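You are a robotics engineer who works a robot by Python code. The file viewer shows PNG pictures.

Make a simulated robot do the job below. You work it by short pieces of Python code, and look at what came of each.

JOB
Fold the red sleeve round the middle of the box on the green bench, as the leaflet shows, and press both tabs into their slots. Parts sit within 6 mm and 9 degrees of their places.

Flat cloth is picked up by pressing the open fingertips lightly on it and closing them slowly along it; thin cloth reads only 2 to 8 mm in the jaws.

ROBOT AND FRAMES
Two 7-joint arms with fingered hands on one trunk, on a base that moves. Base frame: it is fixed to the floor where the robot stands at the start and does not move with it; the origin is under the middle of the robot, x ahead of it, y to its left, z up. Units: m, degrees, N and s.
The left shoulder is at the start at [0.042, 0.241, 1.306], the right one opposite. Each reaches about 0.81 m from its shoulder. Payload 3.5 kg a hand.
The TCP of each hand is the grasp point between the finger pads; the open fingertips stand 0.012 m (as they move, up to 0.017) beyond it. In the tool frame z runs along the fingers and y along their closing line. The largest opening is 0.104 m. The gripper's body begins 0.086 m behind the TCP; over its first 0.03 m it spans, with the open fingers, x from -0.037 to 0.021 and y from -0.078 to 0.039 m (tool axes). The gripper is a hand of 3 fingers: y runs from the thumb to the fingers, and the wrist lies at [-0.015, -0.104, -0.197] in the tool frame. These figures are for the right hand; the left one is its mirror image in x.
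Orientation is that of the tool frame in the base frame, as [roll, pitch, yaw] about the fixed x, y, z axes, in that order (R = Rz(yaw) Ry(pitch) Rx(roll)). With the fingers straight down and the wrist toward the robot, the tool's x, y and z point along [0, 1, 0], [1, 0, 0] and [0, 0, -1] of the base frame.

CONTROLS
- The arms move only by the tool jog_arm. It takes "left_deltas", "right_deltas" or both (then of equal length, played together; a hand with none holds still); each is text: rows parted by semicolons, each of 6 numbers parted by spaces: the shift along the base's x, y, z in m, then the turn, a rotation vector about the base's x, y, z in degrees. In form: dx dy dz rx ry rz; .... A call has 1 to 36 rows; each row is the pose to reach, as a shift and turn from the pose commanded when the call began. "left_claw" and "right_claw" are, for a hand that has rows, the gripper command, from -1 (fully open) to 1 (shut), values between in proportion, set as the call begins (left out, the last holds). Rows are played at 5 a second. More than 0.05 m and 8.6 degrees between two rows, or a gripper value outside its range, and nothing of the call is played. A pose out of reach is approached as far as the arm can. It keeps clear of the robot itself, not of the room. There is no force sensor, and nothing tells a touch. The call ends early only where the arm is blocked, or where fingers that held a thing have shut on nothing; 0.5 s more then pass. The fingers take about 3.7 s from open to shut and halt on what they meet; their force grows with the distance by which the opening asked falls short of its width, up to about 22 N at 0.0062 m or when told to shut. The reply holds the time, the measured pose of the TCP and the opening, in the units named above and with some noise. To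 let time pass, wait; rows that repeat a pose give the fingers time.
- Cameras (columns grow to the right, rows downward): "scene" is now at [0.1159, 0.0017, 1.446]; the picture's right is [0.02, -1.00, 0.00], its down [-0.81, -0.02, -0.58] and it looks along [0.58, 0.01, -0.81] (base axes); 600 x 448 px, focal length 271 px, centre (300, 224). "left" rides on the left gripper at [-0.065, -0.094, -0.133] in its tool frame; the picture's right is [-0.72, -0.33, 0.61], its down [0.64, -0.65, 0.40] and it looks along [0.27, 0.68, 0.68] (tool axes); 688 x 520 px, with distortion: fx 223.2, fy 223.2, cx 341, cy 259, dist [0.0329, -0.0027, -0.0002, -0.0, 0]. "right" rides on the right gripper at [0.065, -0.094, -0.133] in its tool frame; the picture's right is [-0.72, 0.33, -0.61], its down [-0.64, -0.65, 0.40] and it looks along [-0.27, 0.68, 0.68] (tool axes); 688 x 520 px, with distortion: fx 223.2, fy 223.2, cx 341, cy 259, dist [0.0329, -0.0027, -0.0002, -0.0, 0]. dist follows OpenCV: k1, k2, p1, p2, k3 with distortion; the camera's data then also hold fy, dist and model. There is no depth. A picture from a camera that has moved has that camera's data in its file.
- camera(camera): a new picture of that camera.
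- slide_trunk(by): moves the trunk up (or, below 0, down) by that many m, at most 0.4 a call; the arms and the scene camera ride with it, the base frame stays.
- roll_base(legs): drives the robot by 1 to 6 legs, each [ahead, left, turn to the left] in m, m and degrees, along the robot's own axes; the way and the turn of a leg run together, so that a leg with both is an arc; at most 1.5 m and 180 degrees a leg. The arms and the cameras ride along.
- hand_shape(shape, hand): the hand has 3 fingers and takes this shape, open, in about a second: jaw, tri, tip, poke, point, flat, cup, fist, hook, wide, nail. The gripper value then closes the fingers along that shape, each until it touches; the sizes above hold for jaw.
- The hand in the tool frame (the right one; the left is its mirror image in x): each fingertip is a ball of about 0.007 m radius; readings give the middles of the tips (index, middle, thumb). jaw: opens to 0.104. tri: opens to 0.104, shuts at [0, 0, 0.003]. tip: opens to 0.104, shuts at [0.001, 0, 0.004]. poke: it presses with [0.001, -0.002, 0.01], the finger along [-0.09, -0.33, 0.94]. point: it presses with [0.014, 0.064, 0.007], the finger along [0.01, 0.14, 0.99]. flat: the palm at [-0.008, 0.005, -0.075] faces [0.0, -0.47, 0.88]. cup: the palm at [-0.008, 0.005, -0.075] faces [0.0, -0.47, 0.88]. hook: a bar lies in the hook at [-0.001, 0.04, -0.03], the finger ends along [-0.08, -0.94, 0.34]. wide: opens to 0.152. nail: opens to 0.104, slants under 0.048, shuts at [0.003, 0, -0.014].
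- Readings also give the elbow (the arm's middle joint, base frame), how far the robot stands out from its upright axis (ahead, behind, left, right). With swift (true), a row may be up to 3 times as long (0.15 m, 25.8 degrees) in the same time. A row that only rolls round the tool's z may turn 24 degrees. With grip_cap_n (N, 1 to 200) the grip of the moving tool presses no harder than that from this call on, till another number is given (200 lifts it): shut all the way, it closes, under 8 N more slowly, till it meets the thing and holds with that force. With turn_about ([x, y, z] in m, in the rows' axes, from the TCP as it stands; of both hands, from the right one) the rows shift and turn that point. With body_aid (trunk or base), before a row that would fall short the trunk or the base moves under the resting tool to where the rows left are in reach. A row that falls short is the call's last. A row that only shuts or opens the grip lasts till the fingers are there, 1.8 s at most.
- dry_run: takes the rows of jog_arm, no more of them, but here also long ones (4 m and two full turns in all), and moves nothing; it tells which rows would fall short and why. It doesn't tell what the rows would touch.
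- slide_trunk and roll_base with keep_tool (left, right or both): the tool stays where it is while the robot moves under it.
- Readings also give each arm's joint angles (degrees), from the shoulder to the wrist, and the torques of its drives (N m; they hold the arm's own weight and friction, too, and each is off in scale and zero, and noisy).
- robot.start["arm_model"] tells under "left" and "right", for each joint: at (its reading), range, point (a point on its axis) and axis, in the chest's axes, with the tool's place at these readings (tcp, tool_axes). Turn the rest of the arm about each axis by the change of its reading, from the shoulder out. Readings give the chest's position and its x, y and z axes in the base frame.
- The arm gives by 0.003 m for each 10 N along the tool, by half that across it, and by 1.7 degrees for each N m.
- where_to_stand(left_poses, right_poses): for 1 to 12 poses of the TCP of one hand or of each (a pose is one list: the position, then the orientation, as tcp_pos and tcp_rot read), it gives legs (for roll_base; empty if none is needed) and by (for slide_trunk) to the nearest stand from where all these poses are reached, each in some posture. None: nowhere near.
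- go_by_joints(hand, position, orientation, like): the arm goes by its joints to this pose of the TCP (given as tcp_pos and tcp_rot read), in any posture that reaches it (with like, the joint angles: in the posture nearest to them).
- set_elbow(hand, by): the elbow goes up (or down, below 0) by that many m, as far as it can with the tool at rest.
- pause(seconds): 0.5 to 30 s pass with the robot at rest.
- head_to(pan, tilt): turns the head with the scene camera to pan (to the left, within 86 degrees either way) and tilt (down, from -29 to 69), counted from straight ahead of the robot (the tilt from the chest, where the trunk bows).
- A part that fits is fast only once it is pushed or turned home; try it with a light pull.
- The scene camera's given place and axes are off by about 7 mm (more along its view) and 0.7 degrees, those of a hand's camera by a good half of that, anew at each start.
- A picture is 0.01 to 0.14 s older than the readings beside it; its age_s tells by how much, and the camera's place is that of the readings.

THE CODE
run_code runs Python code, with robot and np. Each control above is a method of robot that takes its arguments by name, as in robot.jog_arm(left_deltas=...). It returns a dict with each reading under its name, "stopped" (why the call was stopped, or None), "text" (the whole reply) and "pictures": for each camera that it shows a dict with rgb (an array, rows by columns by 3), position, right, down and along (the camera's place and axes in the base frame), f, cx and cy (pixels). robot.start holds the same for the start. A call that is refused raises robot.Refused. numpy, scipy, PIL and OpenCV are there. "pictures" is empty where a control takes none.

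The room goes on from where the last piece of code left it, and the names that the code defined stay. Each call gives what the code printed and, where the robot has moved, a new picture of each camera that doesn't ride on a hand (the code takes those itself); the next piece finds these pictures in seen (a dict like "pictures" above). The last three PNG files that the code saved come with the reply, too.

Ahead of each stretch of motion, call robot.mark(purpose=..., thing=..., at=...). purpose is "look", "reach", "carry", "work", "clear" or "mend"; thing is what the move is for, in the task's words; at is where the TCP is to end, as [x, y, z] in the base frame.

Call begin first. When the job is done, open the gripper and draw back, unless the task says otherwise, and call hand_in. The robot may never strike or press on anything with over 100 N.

Request:
begin()

```text
The code runs in /workdir/runs/start0.
time: 0.0
left_tcp_pos: [0.5004, 0.2362, 1.1039]
left_tcp_rot: [180.0, 0.1, 90.0]
left_width: 0.1036
left_shape: jaw
left_fingertips: [[-0.0061, 0.0573, 0.0034], [0.0113, 0.0589, 0.0045], [-0.0002, -0.0595, 0.0017]]
left_joint angles: [39.2, 19.0, -11.5, 116.7, 19.6, -110.2, 19.6]
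left_joint torques: [11.59, 2.34, 2.45, 2.98, -0.19, 0.6, -0.03]
left_elbow: [0.2343, 0.3329, 1.0892]
right_tcp_pos: [0.3904, -0.19, 1.052]
right_tcp_rot: [180.0, -0.1, 90.0]
right_width: 0.1036
right_shape: jaw
right_fingertips: [[0.0055, 0.0582, 0.0023], [-0.0112, 0.0588, 0.0041], [0.0001, -0.0589, 0.0026]]
right_joint angles: [15.5, -0.5, -8.7, 139.9, -4.5, -115.2, 5.7]
right_joint torques: [6.4, -1.12, 0.27, 3.35, -0.03, 0.62, 0.04]
right_elbow: [0.1318, -0.2337, 1.0159]
trunk travel left (down, up): [-0.401, 0.353]
robot x, y, heading: [-0.0009, -0.0019, 0.1]
stands out: [0.576, 0.24, 0.397, 0.294]
chest position: [0.0221, -0.0003, 1.3075]
chest axes: [[0.9981, 0.0, -0.061], [0.0, 1.0, 0.0], [0.061, 0.0, 0.9981]]
head pan, tilt: [1.2, 54.3]
at 0 s; pictures: scene
```

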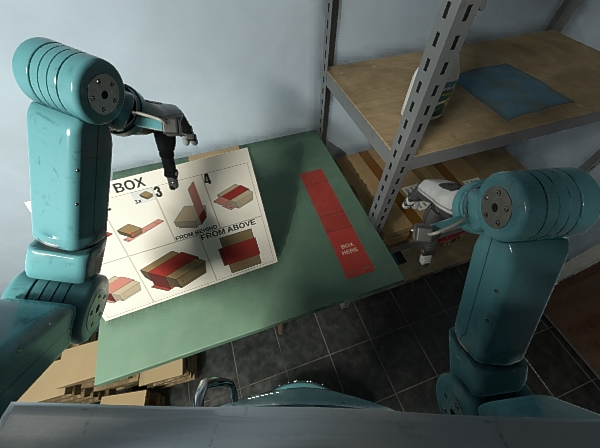

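```python
from PIL import Image
import json
print(robot.start.keys())
print(robot.start['arm_model'])
def save(p,name,scale=2):
    im=Image.fromarray(p['rgb']); im=im.resize((im.width*scale,im.height*scale),Image.LANCZOS); im.save(name)
P={}
for c in ['scene','left','right']:
    r=robot.camera(camera=c); P[c]=r['pictures'][c]; save(P[c],c+'.png')
    print({k:v for k,v in P[c].items() if k!='rgb'})
```

```text
dict_keys(['stopped', 'text', 'time', 'left_tcp_pos', 'left_tcp_rot', 'left_width', 'left_shape', 'left_fingertips', 'left_joint angles', 'left_joint torques', 'left_elbow', 'right_tcp_pos', 'right_tcp_rot', 'right_width', 'right_shape', 'right_fingertips', 'right_joint angles', 'right_joint torques', 'right_elbow', 'trunk travel left (down, up)', 'robot x, y, heading', 'stands out', 'chest position', 'chest axes', 'head pan, tilt', 'pictures', 'arm_model'])
{'left': {'at': [39.16, 19.04, -11.54, 116.69, 19.61, -110.23, 19.64], 'range': [[-66.0, 170.0], [-23.0, 147.0], [-147.0, 147.0], [2.0, 144.0], [-164.0, 164.0], [-115.0, 115.0], [-172.0, 172.0]], 'point': [[0.02, 0.1735, 0.0], [0.02, 0.2405, 0.0], [0.074, 0.27, -0.0663], [0.223, 0.3335, -0.2047], [0.2886, 0.3113, -0.1417], [0.3733, 0.2516, 0.0167], [0.409, 0.2516, -0.0251]], 'axis': [[0.0, -1.0, 0.0], [0.7754, 0.0, 0.6315], [-0.5969, -0.3262, 0.733], [0.0467, -0.9262, -0.3742], [-0.4475, 0.3155, -0.8368], [-0.2557, -0.9418, -0.2183], [-0.6494, 0.0, 0.7605]], 'slides': [False, False, False, False, False, False, False], 'tcp': [0.4896, 0.2365, -0.1738], 'tool_axes': [[0.0001, 1.0, 0.0], [0.9981, -0.0001, 0.0609], [0.0609, 0.0, -0.9981]]}, 'right': {'at': [15.46, -0.54, -8.66, 139.95, -4.55, -115.17, 5.68], 'range': [[-66.0, 170.0], [-23.0, 147.0], [-147.0, 147.0], [2.0, 144.0], [-164.0, 164.0], [-115.0, 115.0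], [-172.0, 172.0]], 'point': [[0.02, -0.1735, 0.0], [0.02, -0.2405, 0.0], [0.0441, -0.2397, -0.0872], [0.1277, -0.2333, -0.2831], [0.19, -0.2219, -0.2142], [0.2675, -0.2049, -0.0422], [0.3032, -0.2049, -0.0841]], 'axis': [[0.0, -1.0, 0.0], [-0.9638, 0.0, -0.2665], [0.2665, 0.0095, -0.9638], [0.1476, -0.9886, 0.031], [0.409, 0.0896, 0.9082], [0.0757, -0.9951, 0.064], [0.6492, 0.0004, -0.7606]], 'slides': [False, False, False, False, False, False, False], 'tcp': [0.3837, -0.1897, -0.2328], 'tool_axes': [[-0.0005, 1.0, 0.0002], [0.9982, 0.0004, 0.0607], [0.0607, 0.0002, -0.9982]]}}
{'position': array([0.1159, 0.0017, 1.446 ]), 'right': array([ 0.0218, -0.9998,  0.    ]), 'down': array([-0.8118, -0.0177, -0.5836]), 'along': array([ 0.5835,  0.0127, -0.812 ]), 'f': 270.7, 'cx': 300.0, 'cy': 224.0, 'age_s': 0.049}
{'position': array([0.407 , 0.1717, 1.2367]), 'right': array([-0.3267, -0.7195, -0.6127]), 'down': array([-0.6519,  0.641 , -0.4052]), 'along': array([ 0.6843,  0.267 , -0.6785]), 'f': 223.2, 'cx': 341.0, 'cy': 259.0, 'fy': 223.2, 'dist': array([ 0.0329, -0.0027, -0.0002, -0.    ,  0.    ]), 'model': 'radial', 'age_s': 0.032}
{'position': array([ 0.2974, -0.1251,  1.1825]), 'right': array([ 0.3276, -0.7188,  0.6131]), 'down': array([-0.6529, -0.6413, -0.403 ]), 'along': array([ 0.6829, -0.2682, -0.6795]), 'f': 223.2, 'cx': 341.0, 'cy': 259.0, 'fy': 223.2, 'dist': array([ 0.0329, -0.0027, -0.0002, -0.    ,  0.    ]), 'model': 'radial', 'age_s': 0.049}
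at 0 s; pictures: scene.png, left.png, right.png
```

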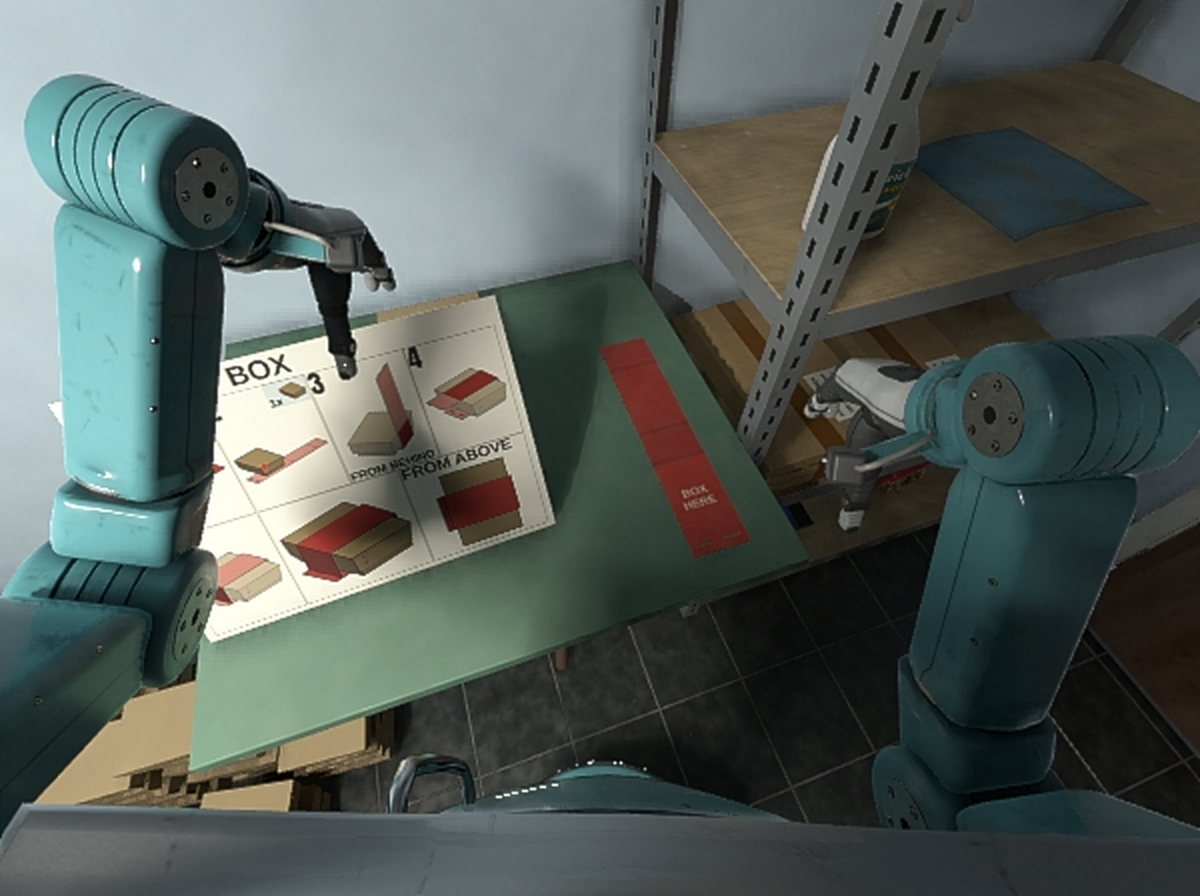

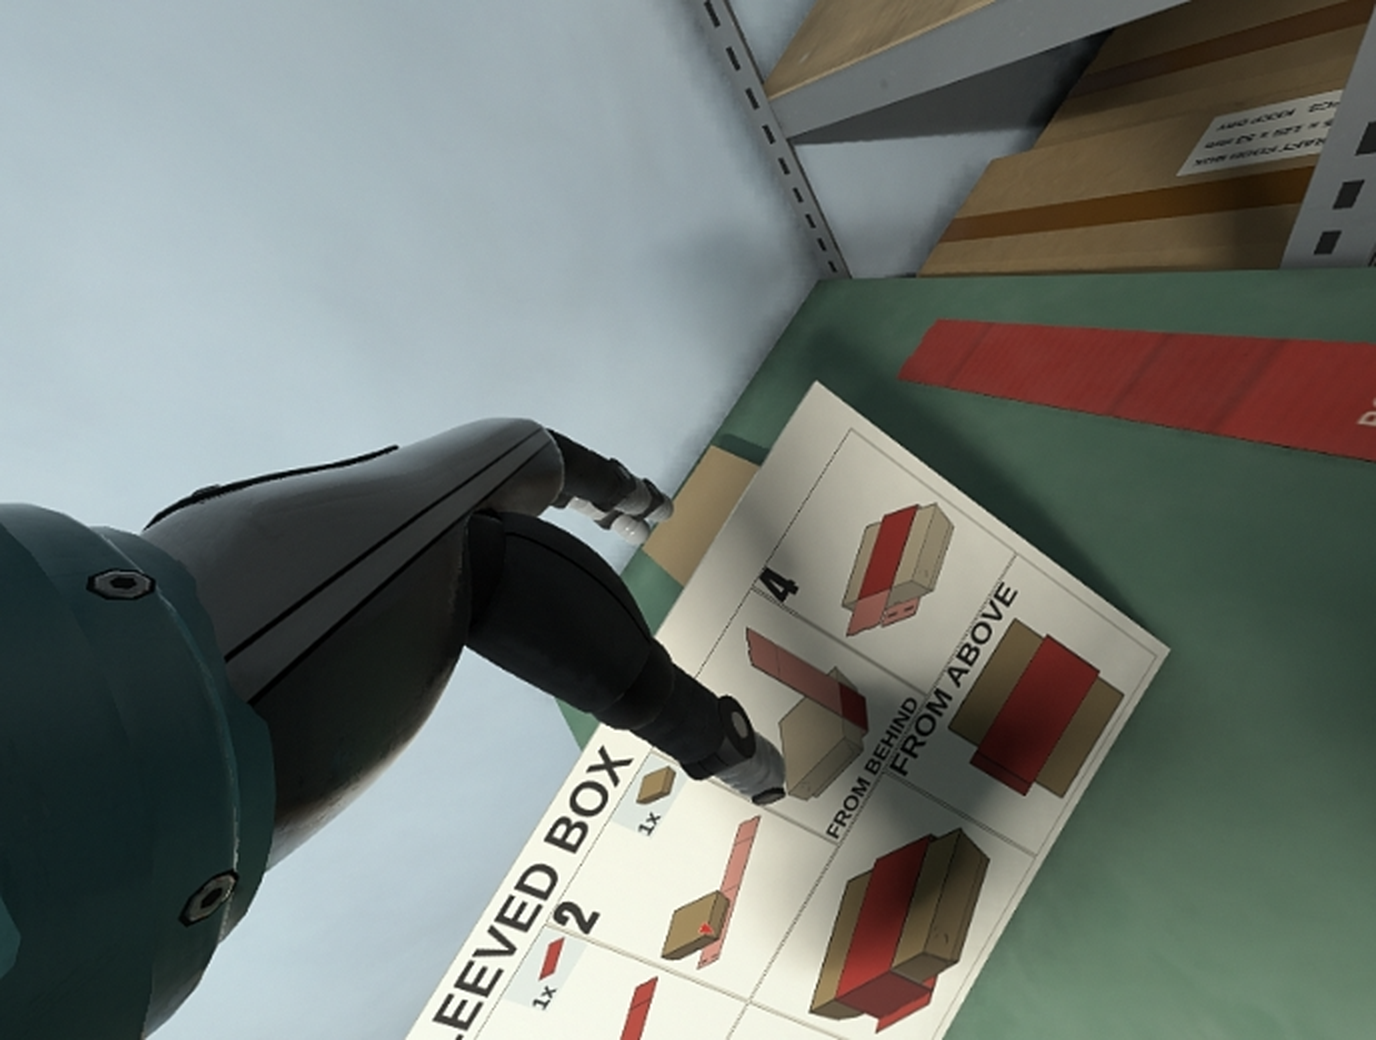

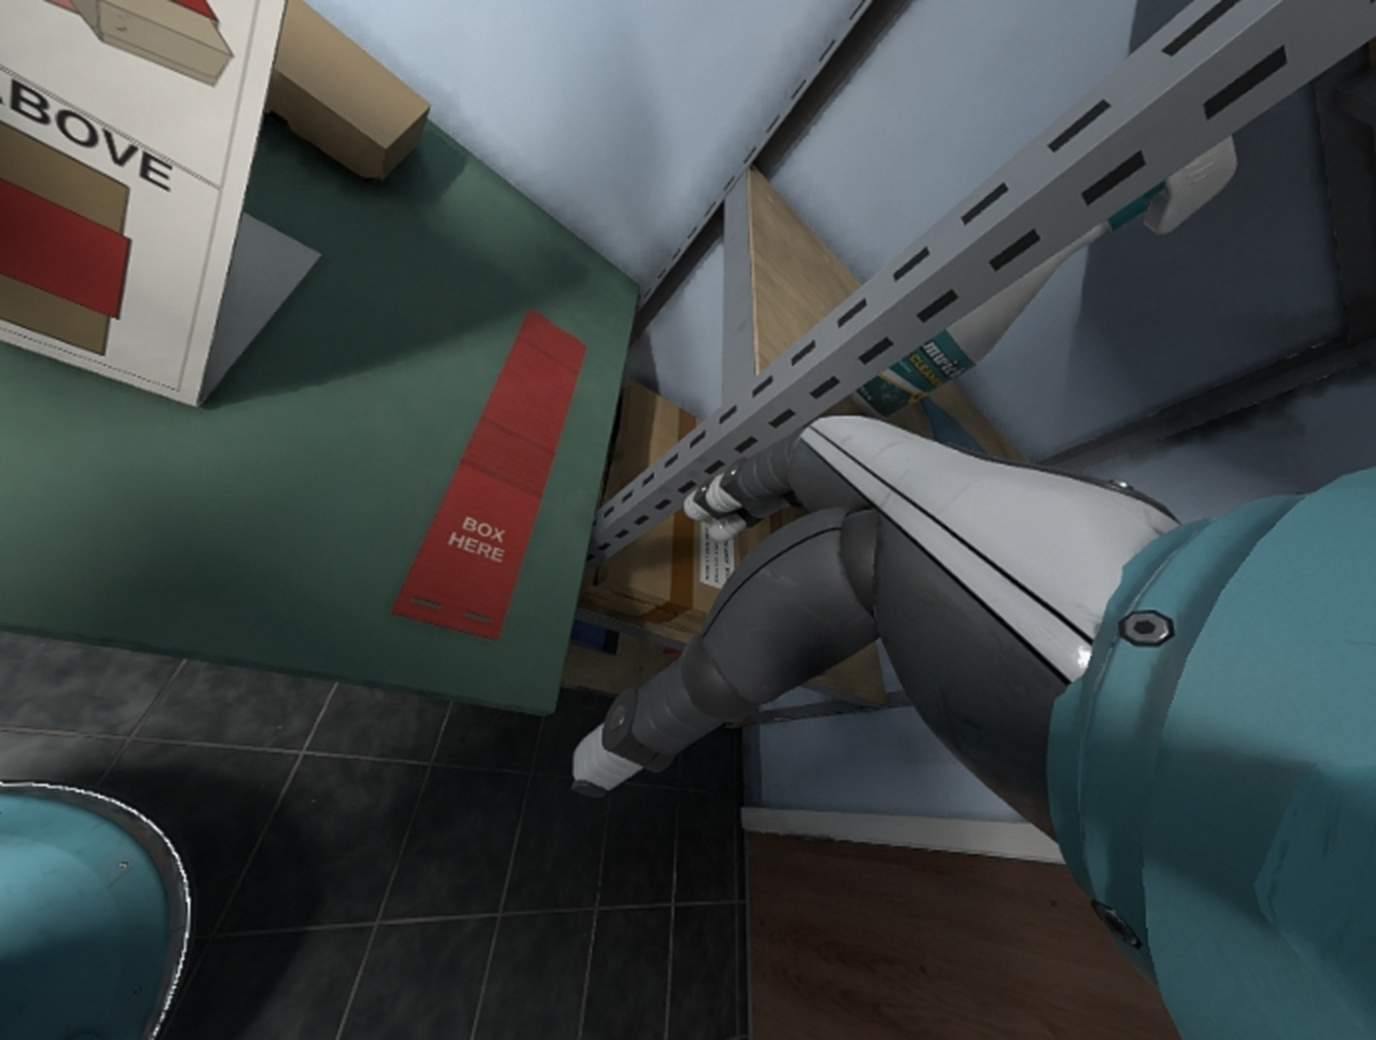

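```python
import cv2
from scipy.spatial.transform import Rotation as Rot
np.set_printoptions(precision=4,suppress=True,linewidth=150)
def Kd(p):
    K=np.array([[p['f'],0,p['cx']],[0,p.get('fy',p['f']),p['cy']],[0,0,1.]]); d=np.array(p.get('dist',np.zeros(5)),float); return K,d
def Rc(p): return np.array([p['right'],p['down'],p['along']])
def ray(p,uv):
    K,d=Kd(p)
    x=cv2.undistortPointsIter(np.array([[uv]],float),K,d,None,None,(3,100,1e-9))[0,0]
    v=Rc(p).T@np.array([x[0],x[1],1]); return v/np.linalg.norm(v)
def proj(p,X):
    X=np.atleast_2d(np.array(X,float)); K,d=Kd(p)
    Y=(X-p['position'])@Rc(p).T
    x=Y[:,:2]/Y[:,2:]; r2=(x**2).sum(1,keepdims=True)
    rad=1+d[0]*r2+d[1]*r2**2+d[4]*r2**3
    a,b=x[:,:1],x[:,1:]
    xd=np.hstack([a*rad+2*d[2]*a*b+d[3]*(r2+2*a*a), b*rad+d[2]*(r2+2*b*b)+2*d[3]*a*b])
    uv=xd*[K[0,0],K[1,1]]+[K[0,2],K[1,2]]
    uv[(Y[:,2]<=0)|(r2[:,0]>9)]=-1e4
    return uv
def onz(p,uv,z):
    v=ray(p,uv); return p['position']+v*(z-p['position'][2])/v[2]
def tri(*obs):
    A=np.zeros((3,3));b=np.zeros(3)
    for p,uv in obs:
        v=ray(p,uv); M=np.eye(3)-np.outer(v,v); A+=M; b+=M@p['position']
    X=np.linalg.solve(A,b)
    return X,[np.round(proj(p,X)[0]-uv,1) for p,uv in obs]
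def crop(p,box,name,scale=5,gain=1):
    x0,y0,x1,y1=box
    a=np.clip(p['rgb'][y0:y1,x0:x1].astype(float)*gain,0,255).astype(np.uint8)
    a=cv2.resize(a,None,fx=scale,fy=scale,interpolation=cv2.INTER_CUBIC)
    st=10 if scale>=6 else 20
    for x in range((x0//st+1)*st,x1,st):
        X=int((x-x0+.5)*scale); cv2.line(a,(X,0),(X,8),(255,255,0),1); cv2.putText(a,str(x),(X-12,20),0,.4,(255,255,0),1)
    for y in range((y0//st+1)*st,y1,st):
        Y=int((y-y0+.5)*scale); cv2.line(a,(0,Y),(8,Y),(255,255,0),1); cv2.putText(a,str(y),(10,Y+4),0,.4,(255,255,0),1)
    Image.fromarray(a).save(name)
def avg(c,n=6):
    ps=[robot.camera(camera=c)['pictures'][c] for i in range(n)]
    p=dict(ps[-1]); p['rgb']=np.mean([q['rgb'] for q in ps],0).round().astype(np.uint8)
    for k in ['position','right','down','along']: p[k]=np.mean([q[k] for q in ps],0)
    return p
P0={c:avg(c) for c in ['scene','left','right']}
crop(P0['scene'],(280,120,420,300),'a.png',6)
crop(P0['right'],(170,130,340,370),'b.png',5,1.5)
crop(P0['left'],(300,120,688,320),'c.png',4,1.5)
```

```text
at 0 s; pictures: a.png, b.png, c.png
```

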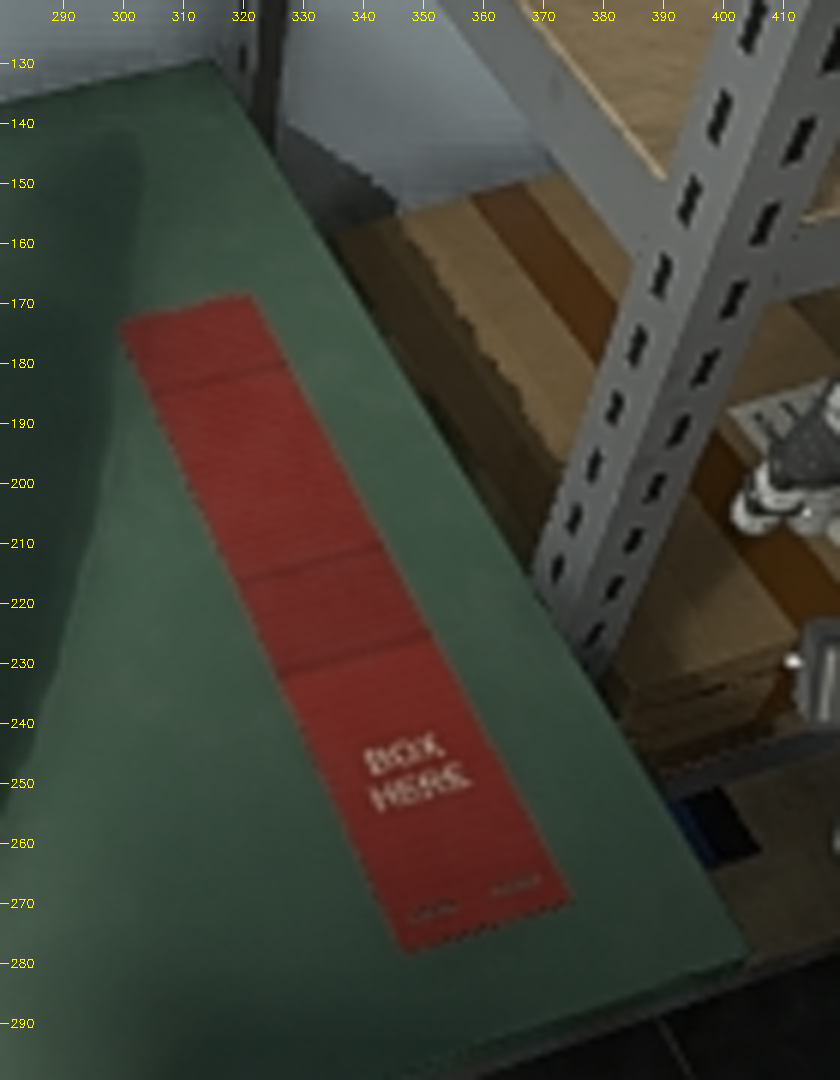

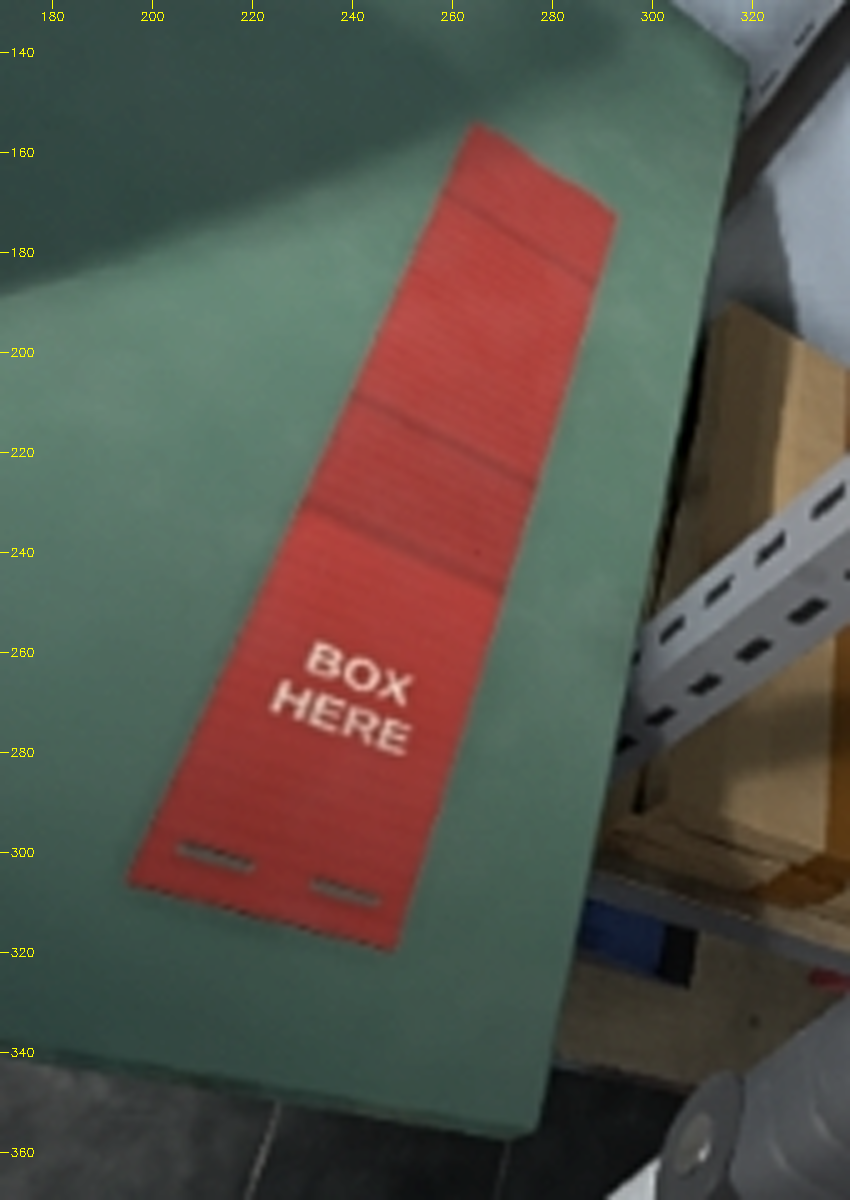

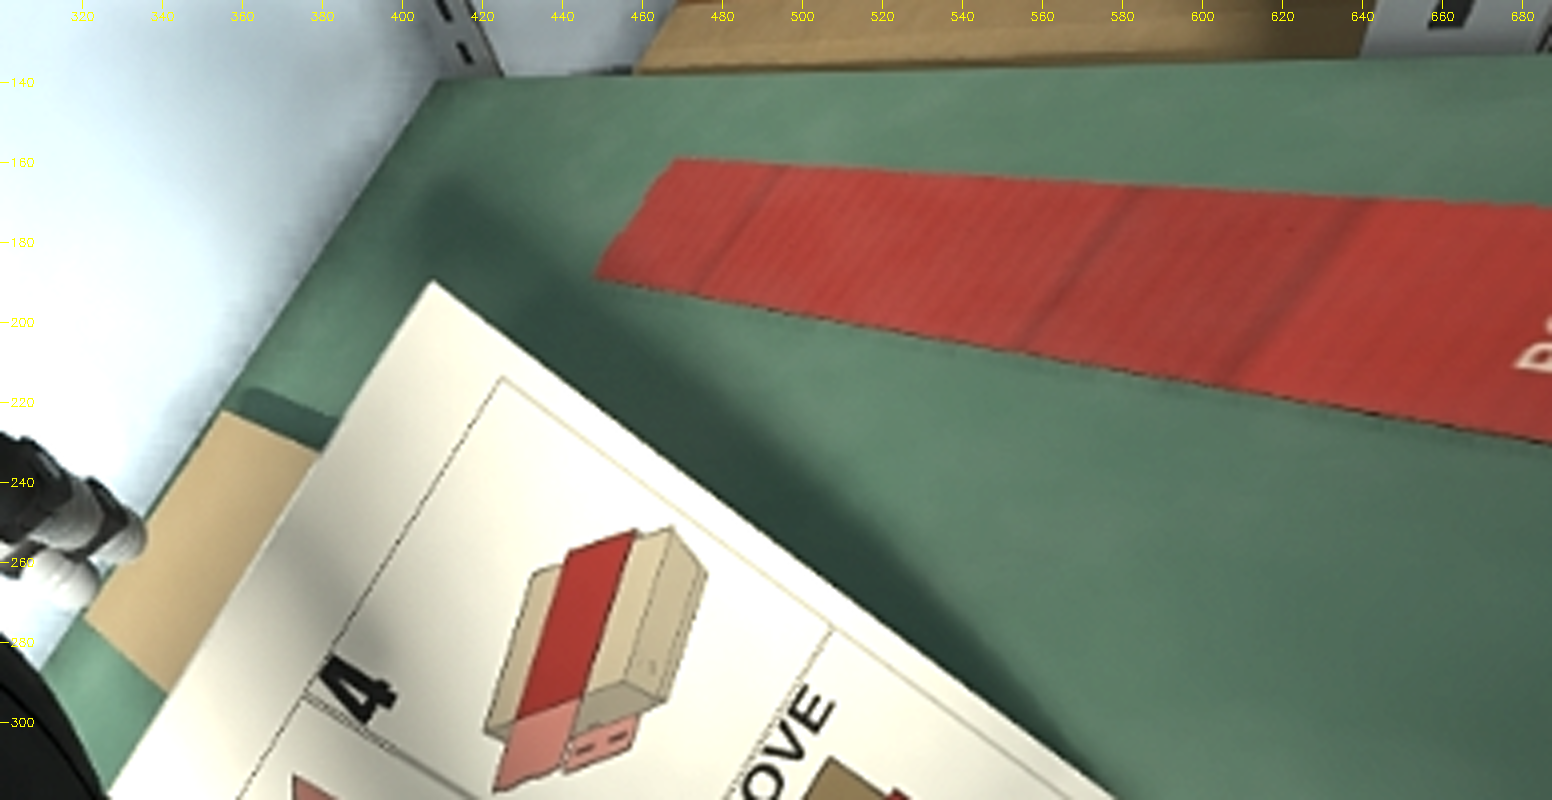

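```python
S,L,R=P0['scene'],P0['left'],P0['right']
pts={
'sl nearL':[(S,(346.5,278.3)),(R,(195,306.5))],
'sl nearR':[(S,(375,270)),(R,(248.7,319.7))],
'c1L':[(S,(326,232)),(R,(230.8,229.4)),(L,(606,216))],
'c1R':[(S,(351.2,225)),(R,(270.3,247.5)),(L,(642.5,169))],
'c2L':[(S,(319,216.5)),(R,(240,208.5)),(L,(554.5,207))],
'c2R':[(S,(343.3,210.3)),(R,(277,226.5)),(L,(584,165.5))],
'c3L':[(S,(304.5,185.5)),(R,(258.3,167.5)),(L,(472.8,192.5))],
'c3R':[(S,(327.3,180)),(R,(289,186.3)),(L,(494.5,160.5))],
'endL':[(S,(299.3,173.7)),(R,(264.3,154)),(L,(448,188.6))],
'endR':[(S,(321.3,168.5)),(R,(293,172.5)),(L,(468.3,158.8))],
'bench far R':[(S,(314.5,129.5)),(R,(319.5,143)),(L,(409,139.3))],
'bench near R':[(S,(404,279)),(R,(277,355))],
'leaf TR':[(S,(247,147.5)),(L,(407.5,189.8))],
'leaf BR':[(S,(277,261.5)),(L,(584.5,324.5)),(R,(99,202.5))],
'box farR top':[(S,(238,145.5)),(L,(355.5,222))],
'box farL top':[(S,(188,156)),(L,(320.5,274))],
}
X={}
for k,o in pts.items():
    X[k],e=tri(*o); print(k,X[k],e)
crop(S,(90,130,290,330),'a.png',6)
crop(R,(80,0,260,220),'b.png',5,1.5)
```

```text
sl nearL [ 0.4002 -0.1067  0.8248] [array([-0.1, -0.2]), array([-0.1,  0.4])]
sl nearR [ 0.4183 -0.1748  0.8395] [array([-0.7, -0.7]), array([0.1, 1.6])]
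c1L [ 0.5528 -0.0583  0.7968] [array([-1.9,  0.7]), array([2.3, 0.5]), array([ 1.9, -1.3])]
c1R [ 0.5788 -0.1331  0.7968] [array([-1.9,  0.9]), array([2.7, 0.2]), array([ 1.9, -0.6])]
c2L [ 0.6079 -0.0393  0.7954] [array([-1.8,  1.2]), array([ 2.9, -0.1]), array([ 1.6, -0.8])]
c2R [ 0.6365 -0.1147  0.7936] [array([-1.8,  0.7]), array([2.8, 0.1]), array([1.6, 0.1])]
c3L [0.7366 0.0059 0.7946] [array([-1.7,  0.9]), array([2.5, 0.1]), array([ 1. , -0.3])]
c3R [ 0.7671 -0.0696  0.7915] [array([-1.9,  0.8]), array([2.7, 0.2]), array([1.2, 0.1])]
endL [0.793  0.025  0.7918] [array([-1.8,  1.1]), array([2.6, 0. ]), array([ 0.9, -0.4])]
endR [ 0.8211 -0.0506  0.7917] [array([-1.8,  1. ]), array([2.7, 0. ]), array([1., 0.])]
bench far R [ 1.056  -0.0305  0.7822] [array([-1.4,  1.1]), array([ 2.4, -0.3]), array([0.5, 0.5])]
bench near R [ 0.4091 -0.2512  0.8097] [array([-1.5, -0.5]), array([1.2, 1.9])]
leaf TR [0.6142 0.1338 1.0454] [array([-0.1,  0.6]), array([-0.6, -1.1])]
leaf BR [0.4547 0.0747 0.7986] [array([-1.5,  0.4]), array([ 1.8, -1.5]), array([1.8, 0.6])]
box farR top [0.9183 0.2464 0.8087] [array([-0.2,  0.8]), array([-0.5, -0.9])]
box farL top [0.7857 0.3782 0.8718] [array([-1.7,  0.4]), array([ 1.1, -1.7])]
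at 0 s; pictures: a.png, b.png
```

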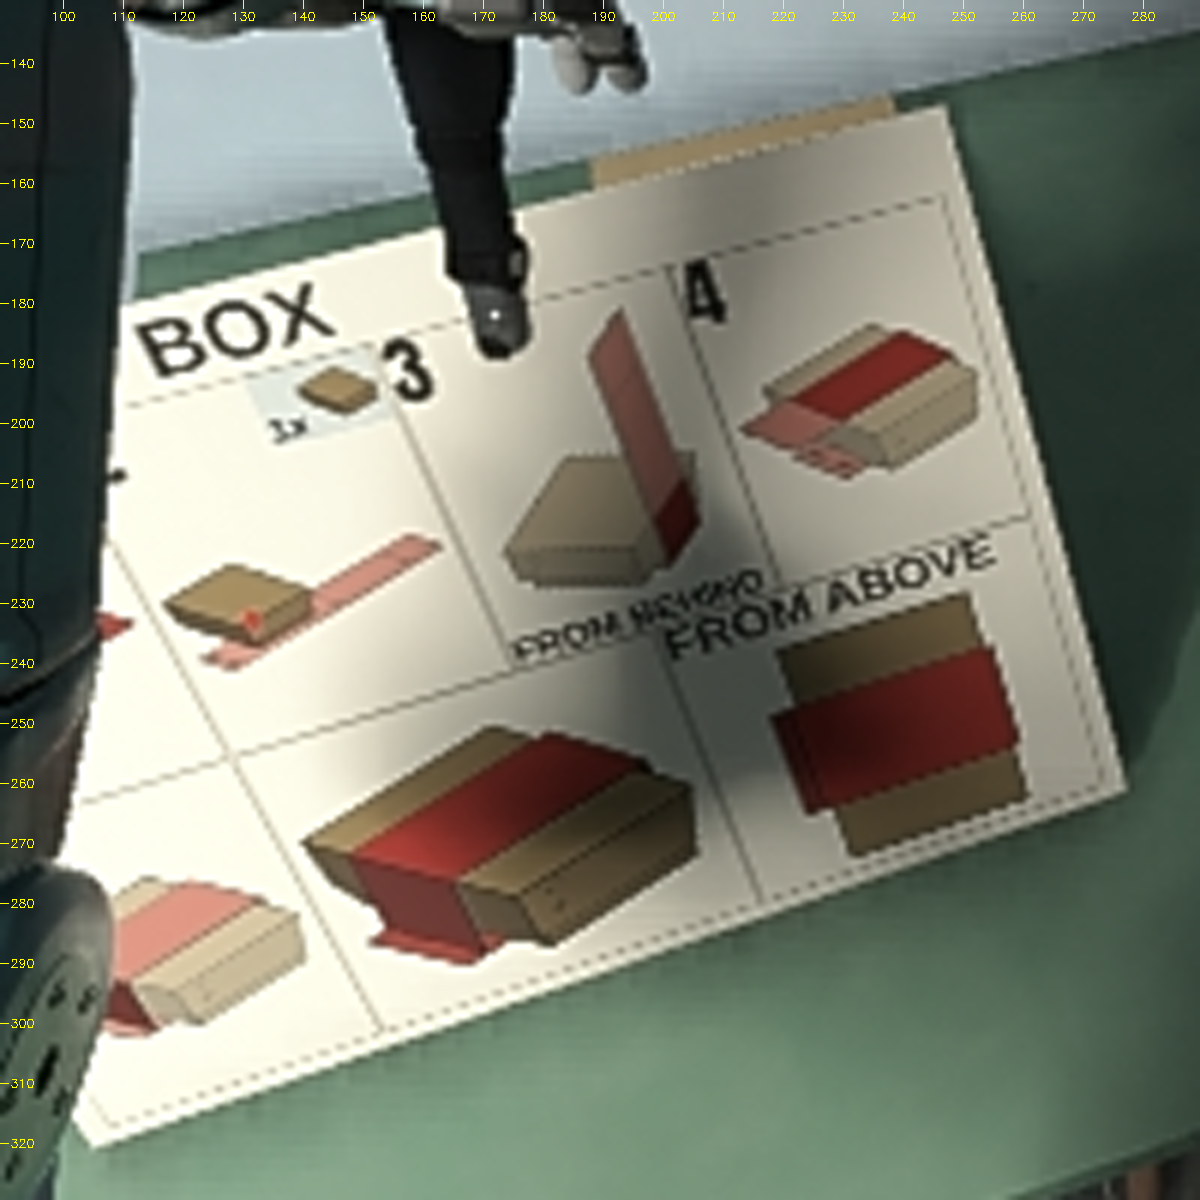

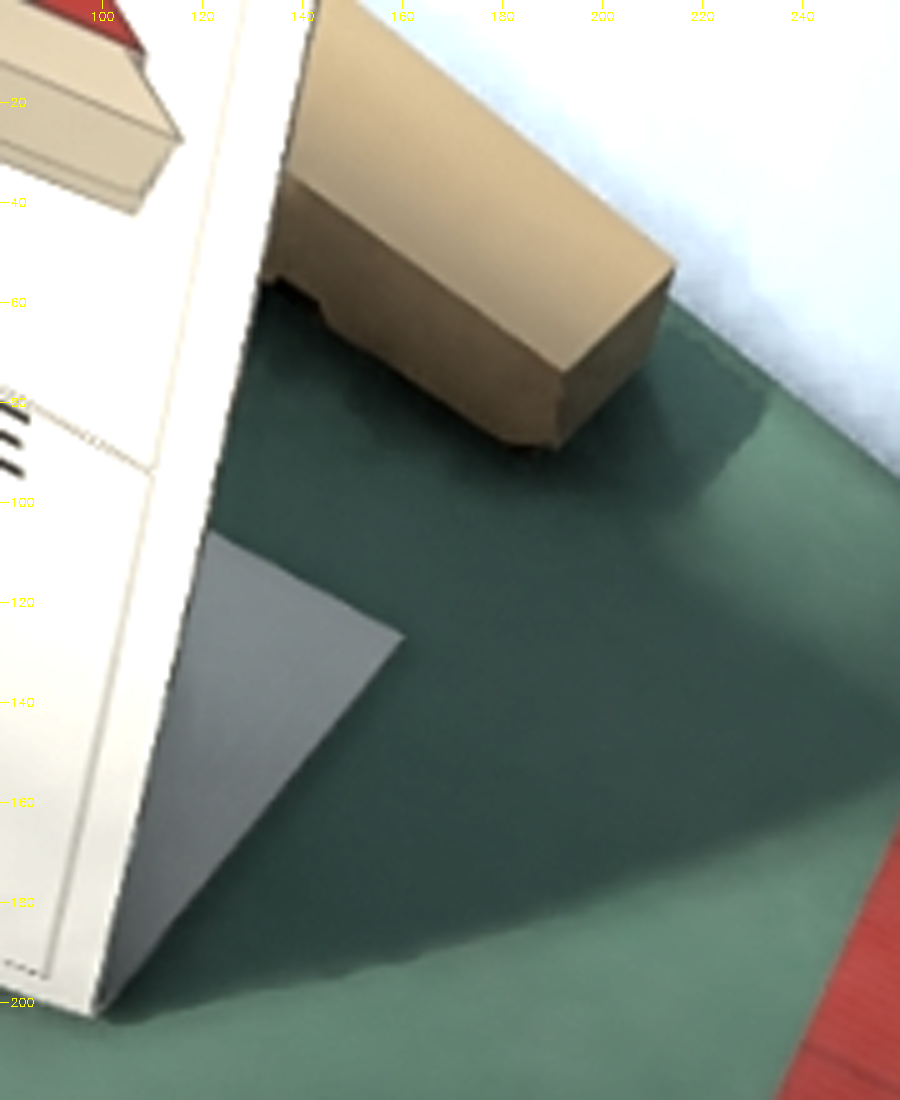

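```python
def ortho(p,O,U,V,w,h,res,name=None,gain=1):
    xs=np.arange(0,w,res); ys=np.arange(0,h,res)
    G=O+xs[None,:,None]*U+ys[:,None,None]*V
    uv=proj(p,G.reshape(-1,3)).reshape(len(ys),len(xs),2).astype(np.float32)
    a=cv2.remap(p['rgb'],uv[...,0],uv[...,1],cv2.INTER_CUBIC)
    a=np.clip(a.astype(float)*gain,0,255).astype(np.uint8)
    if name: Image.fromarray(a).save(name)
    return a
BL=onz(S,(105,321),0.797);BR=onz(S,(277,261.5),0.797);print(BL,BR)
U=(BR-BL);W=np.linalg.norm(U);U/=W
V=X['leaf BR']-X['leaf TR'];H=np.linalg.norm(V);V/=H
print(W,H,U,V,U@V)
O=X['leaf TR']-U*W
ortho(L,O-U*.01-V*.01,U,V,W+.02,H+.02,0.0003,'a.png',1.2)
crop(L,(380,380,560,520),'b.png',7,1.5)
for uv in [(94,386),(404,279),(314.5,129.5),(112,172)]: print(onz(S,uv,0.795))
```

```text
[0.2919 0.4635 0.797 ] [0.4569 0.0709 0.797 ]
0.4258777220844203 0.2997672050172209 [ 0.3876 -0.9218  0.    ] [-0.5322 -0.1971 -0.8234] -0.02458876314682058
[0.1614 0.4294 0.795 ]
[ 0.4146 -0.2606  0.795 ]
[ 1.0449 -0.0354  0.795 ]
[0.7896 0.6625 0.795 ]
at 0 s; pictures: a.png, b.png
```

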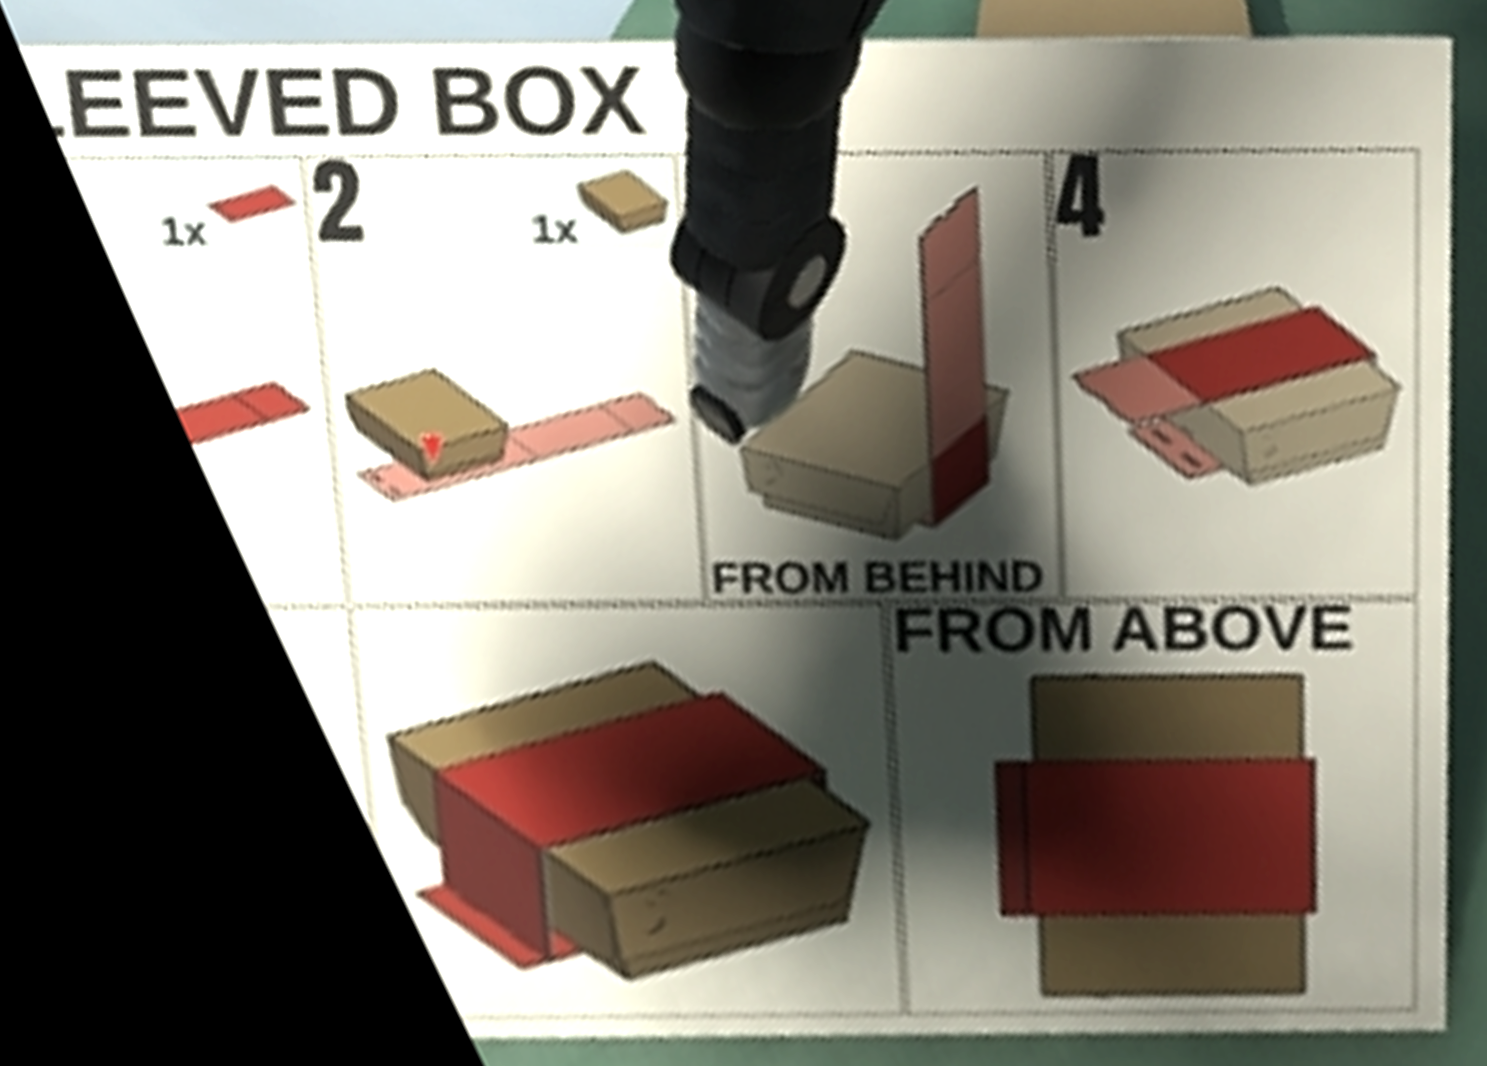

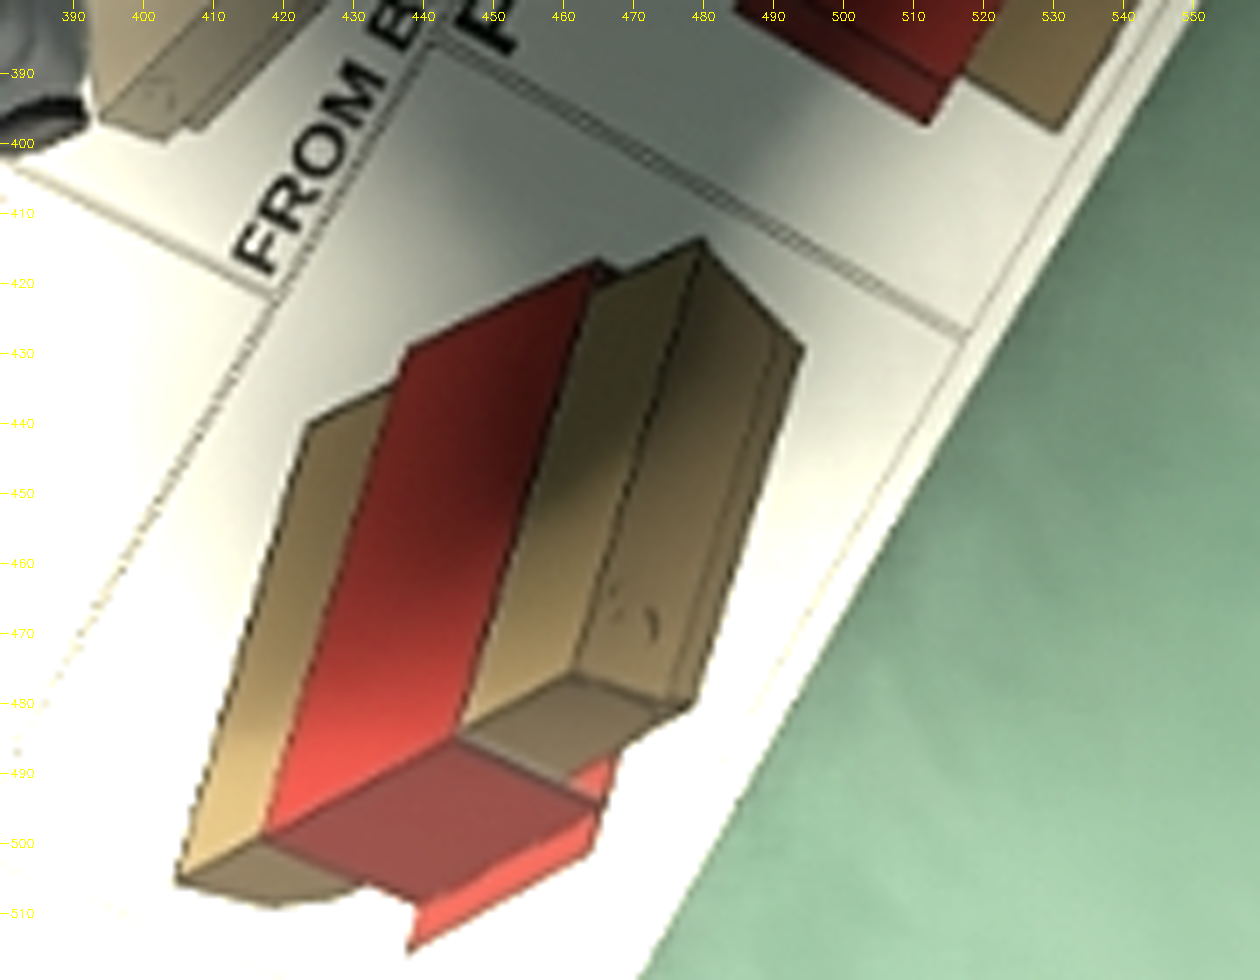

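```python
from scipy.optimize import least_squares
pts['box farR top']=[(S,(238,145.5)),(L,(355.5,222)),(R,(214.7,52))]
def adj(p,x):
    q=dict(p); Rm=Rc(p).T@Rot.from_rotvec(x[3:]).as_matrix()
    q['position']=p['position']+Rc(p).T@x[:3]; q['right'],q['down'],q['along']=Rm.T; return q
keys=list(pts); flat=[k for k in keys if k[:2] in('sl','c1','c2','c3','en','be')]
def res(x):
    cams={id(S):adj(S,x[0:6]),id(L):adj(L,x[6:12]),id(R):adj(R,x[12:18])}
    r=[x[0:3]/[.004,.004,.007],x[3:6]/np.radians(.45),x[6:9]/.003,x[9:12]/np.radians(.3),x[12:15]/.003,x[15:18]/np.radians(.3)]
    for i,k in enumerate(keys):
        Y=x[19+3*i:22+3*i]
        for p,uv in pts[k]: r.append((proj(cams[id(p)],Y)[0]-uv)/.5)
        if k in flat: r.append([(Y[2]-x[18]-(0 if k[:2]=='be' else .002))/.001])
    return np.concatenate(r)
x0=np.concatenate([np.zeros(18),[.795]]+[X[k] for k in keys])
sol=least_squares(res,x0);x=sol.x
print(sol.cost,x[18],np.sqrt(np.linalg.inv(sol.jac.T@sol.jac)[18,18]))
for i in range(3):print(x[6*i:6*i+3],np.degrees(x[6*i+3:6*i+6]))
for i,k in enumerate(keys): X[k]=x[19+3*i:22+3*i];print(k,X[k])
CAL={'scene':x[0:6],'left':x[6:12],'right':x[12:18]}
Sa,La,Ra=adj(S,x[:6]),adj(L,x[6:12]),adj(R,x[12:18])
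zt=X['box farR top'][2]
for uv in [(214.7,52),(192,74),(137,34),(151,0)]: print('R',onz(Ra,uv,zt))
for uv in [(191,89),(182,88),(145,65),(208,72),(160,127)]: print('Rb',onz(Ra,uv,x[18]))
for uv in [(355.5,222),(320.5,274),(380,233),(341,292)]: print('L',onz(La,uv,zt))
crop(L,(580,30,688,100),'a.png',10,1.5)
Image.open('a.png').rotate(180).save('a.png')
crop(R,(120,0,240,110),'b.png',9,2.2)
```

```text
11.176418028189893 0.7934960942587713 0.006234997375931093
[-0.0029 -0.0011  0.0022] [-0.2371 -0.3554 -0.2463]
[ 0.0015 -0.0006  0.003 ] [-0.0323  0.0031  0.1267]
[ 0.0014  0.0013 -0.0034] [0.3569 0.2683 0.0612]
sl nearL [ 0.4108 -0.1054  0.7955]
sl nearR [ 0.4376 -0.1811  0.7955]
c1L [ 0.5537 -0.0551  0.7957]
c1R [ 0.5797 -0.1301  0.7957]
c2L [ 0.6081 -0.0359  0.7955]
c2R [ 0.6363 -0.1108  0.7952]
c3L [0.7355 0.0093 0.7959]
c3R [ 0.7641 -0.0653  0.7954]
endL [0.7893 0.0286 0.7955]
endR [ 0.8172 -0.0465  0.7956]
bench far R [ 1.0399 -0.0257  0.7931]
bench near R [ 0.4167 -0.2547  0.7934]
leaf TR [0.5985 0.1365 1.0568]
leaf BR [0.4556 0.0777 0.7976]
box farR top [0.863  0.2386 0.8501]
box farL top [0.7929 0.3869 0.8619]
R [0.8625 0.2384 0.8501]
R [0.7446 0.1944 0.8501]
R [0.7162 0.2733 0.8501]
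R [0.8243 0.3474 0.8501]
Rb [0.7788 0.2158 0.7935]
Rb [0.7603 0.2208 0.7935]
Rb [0.7341 0.2752 0.7935]
Rb [0.8715 0.2494 0.7935]
Rb [0.6361 0.1565 0.7935]
L [0.8629 0.2384 0.8501]
L [0.8052 0.3935 0.8501]
L [0.774  0.206  0.8501]
L [0.7145 0.3594 0.8501]
at 0 s; pictures: a.png, b.png
```

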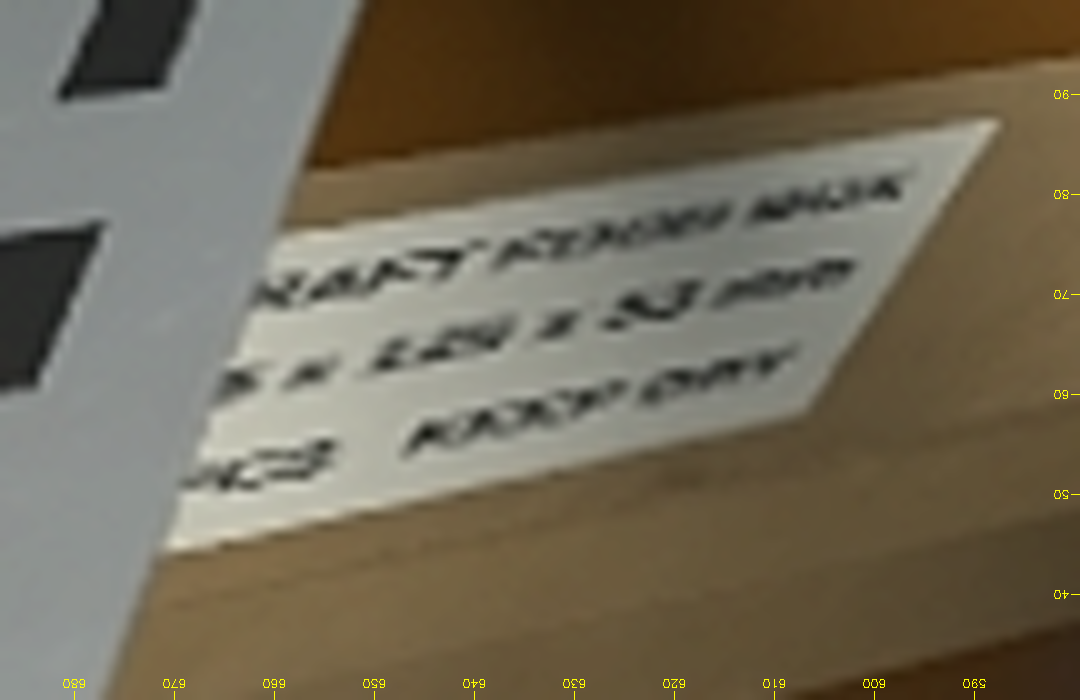

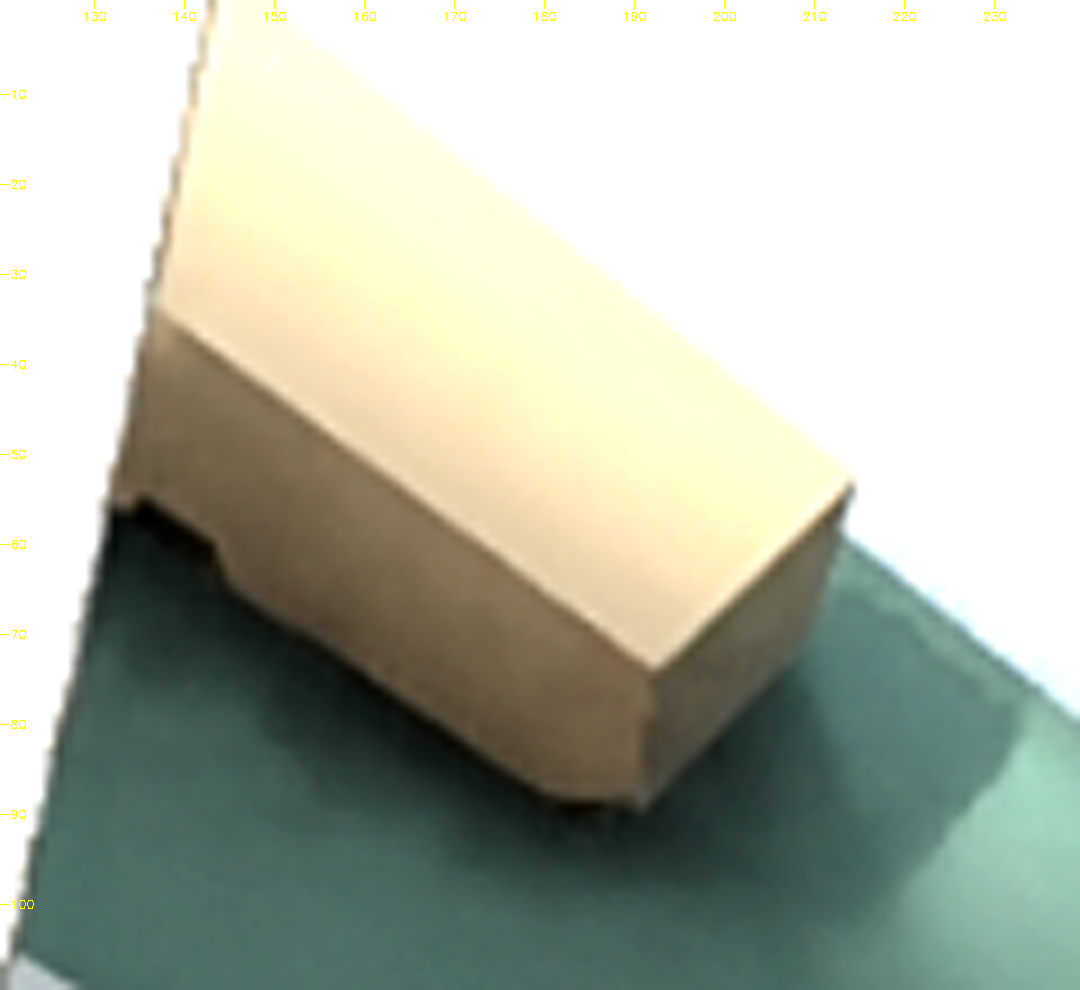

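```python
ZB=0.7935
d=(X['endL']+X['endR']-X['sl nearL']-X['sl nearR']);th=np.arctan2(d[1],d[0]);print(np.degrees(th))
Ob=(X['c1L']+X['c1R'])/2;Ob[2]=0
RB=Rot.from_euler('z',th).as_matrix()
def toB(p): return (np.array(p)-Ob)@RB
def frB(p): return np.array(p)@RB.T+Ob
for k in X: print(k,toB(X[k]))
crop(S,(180,270,440,420),'a.png',5,2.2)
crop(S,(310,0,520,260),'b.png',4,1.3)
crop(R,(0,280,400,520),'c.png',3,2.5)
```

```text
19.50972607922496
sl nearL [-0.1513  0.04    0.7955]
sl nearR [-0.1512 -0.0403  0.7955]
c1L [0.0003 0.0397 0.7957]
c1R [-0.0003 -0.0397  0.7957]
c2L [0.0579 0.0397 0.7955]
c2R [ 0.0595 -0.0404  0.7952]
c3L [0.1931 0.0397 0.7959]
c3R [ 0.1952 -0.0402  0.7954]
endL [0.2503 0.0399 0.7955]
endR [ 0.2515 -0.0402  0.7956]
bench far R [ 0.4684 -0.0949  0.7931]
bench near R [-0.1956 -0.1027  0.7934]
leaf TR [0.1065 0.2054 1.0568]
leaf BR [-0.0479  0.1977  0.7976]
box farR top [0.3898 0.2132 0.8501]
box farL top [0.3733 0.3764 0.8619]
at 0 s; pictures: a.png, b.png, c.png
```

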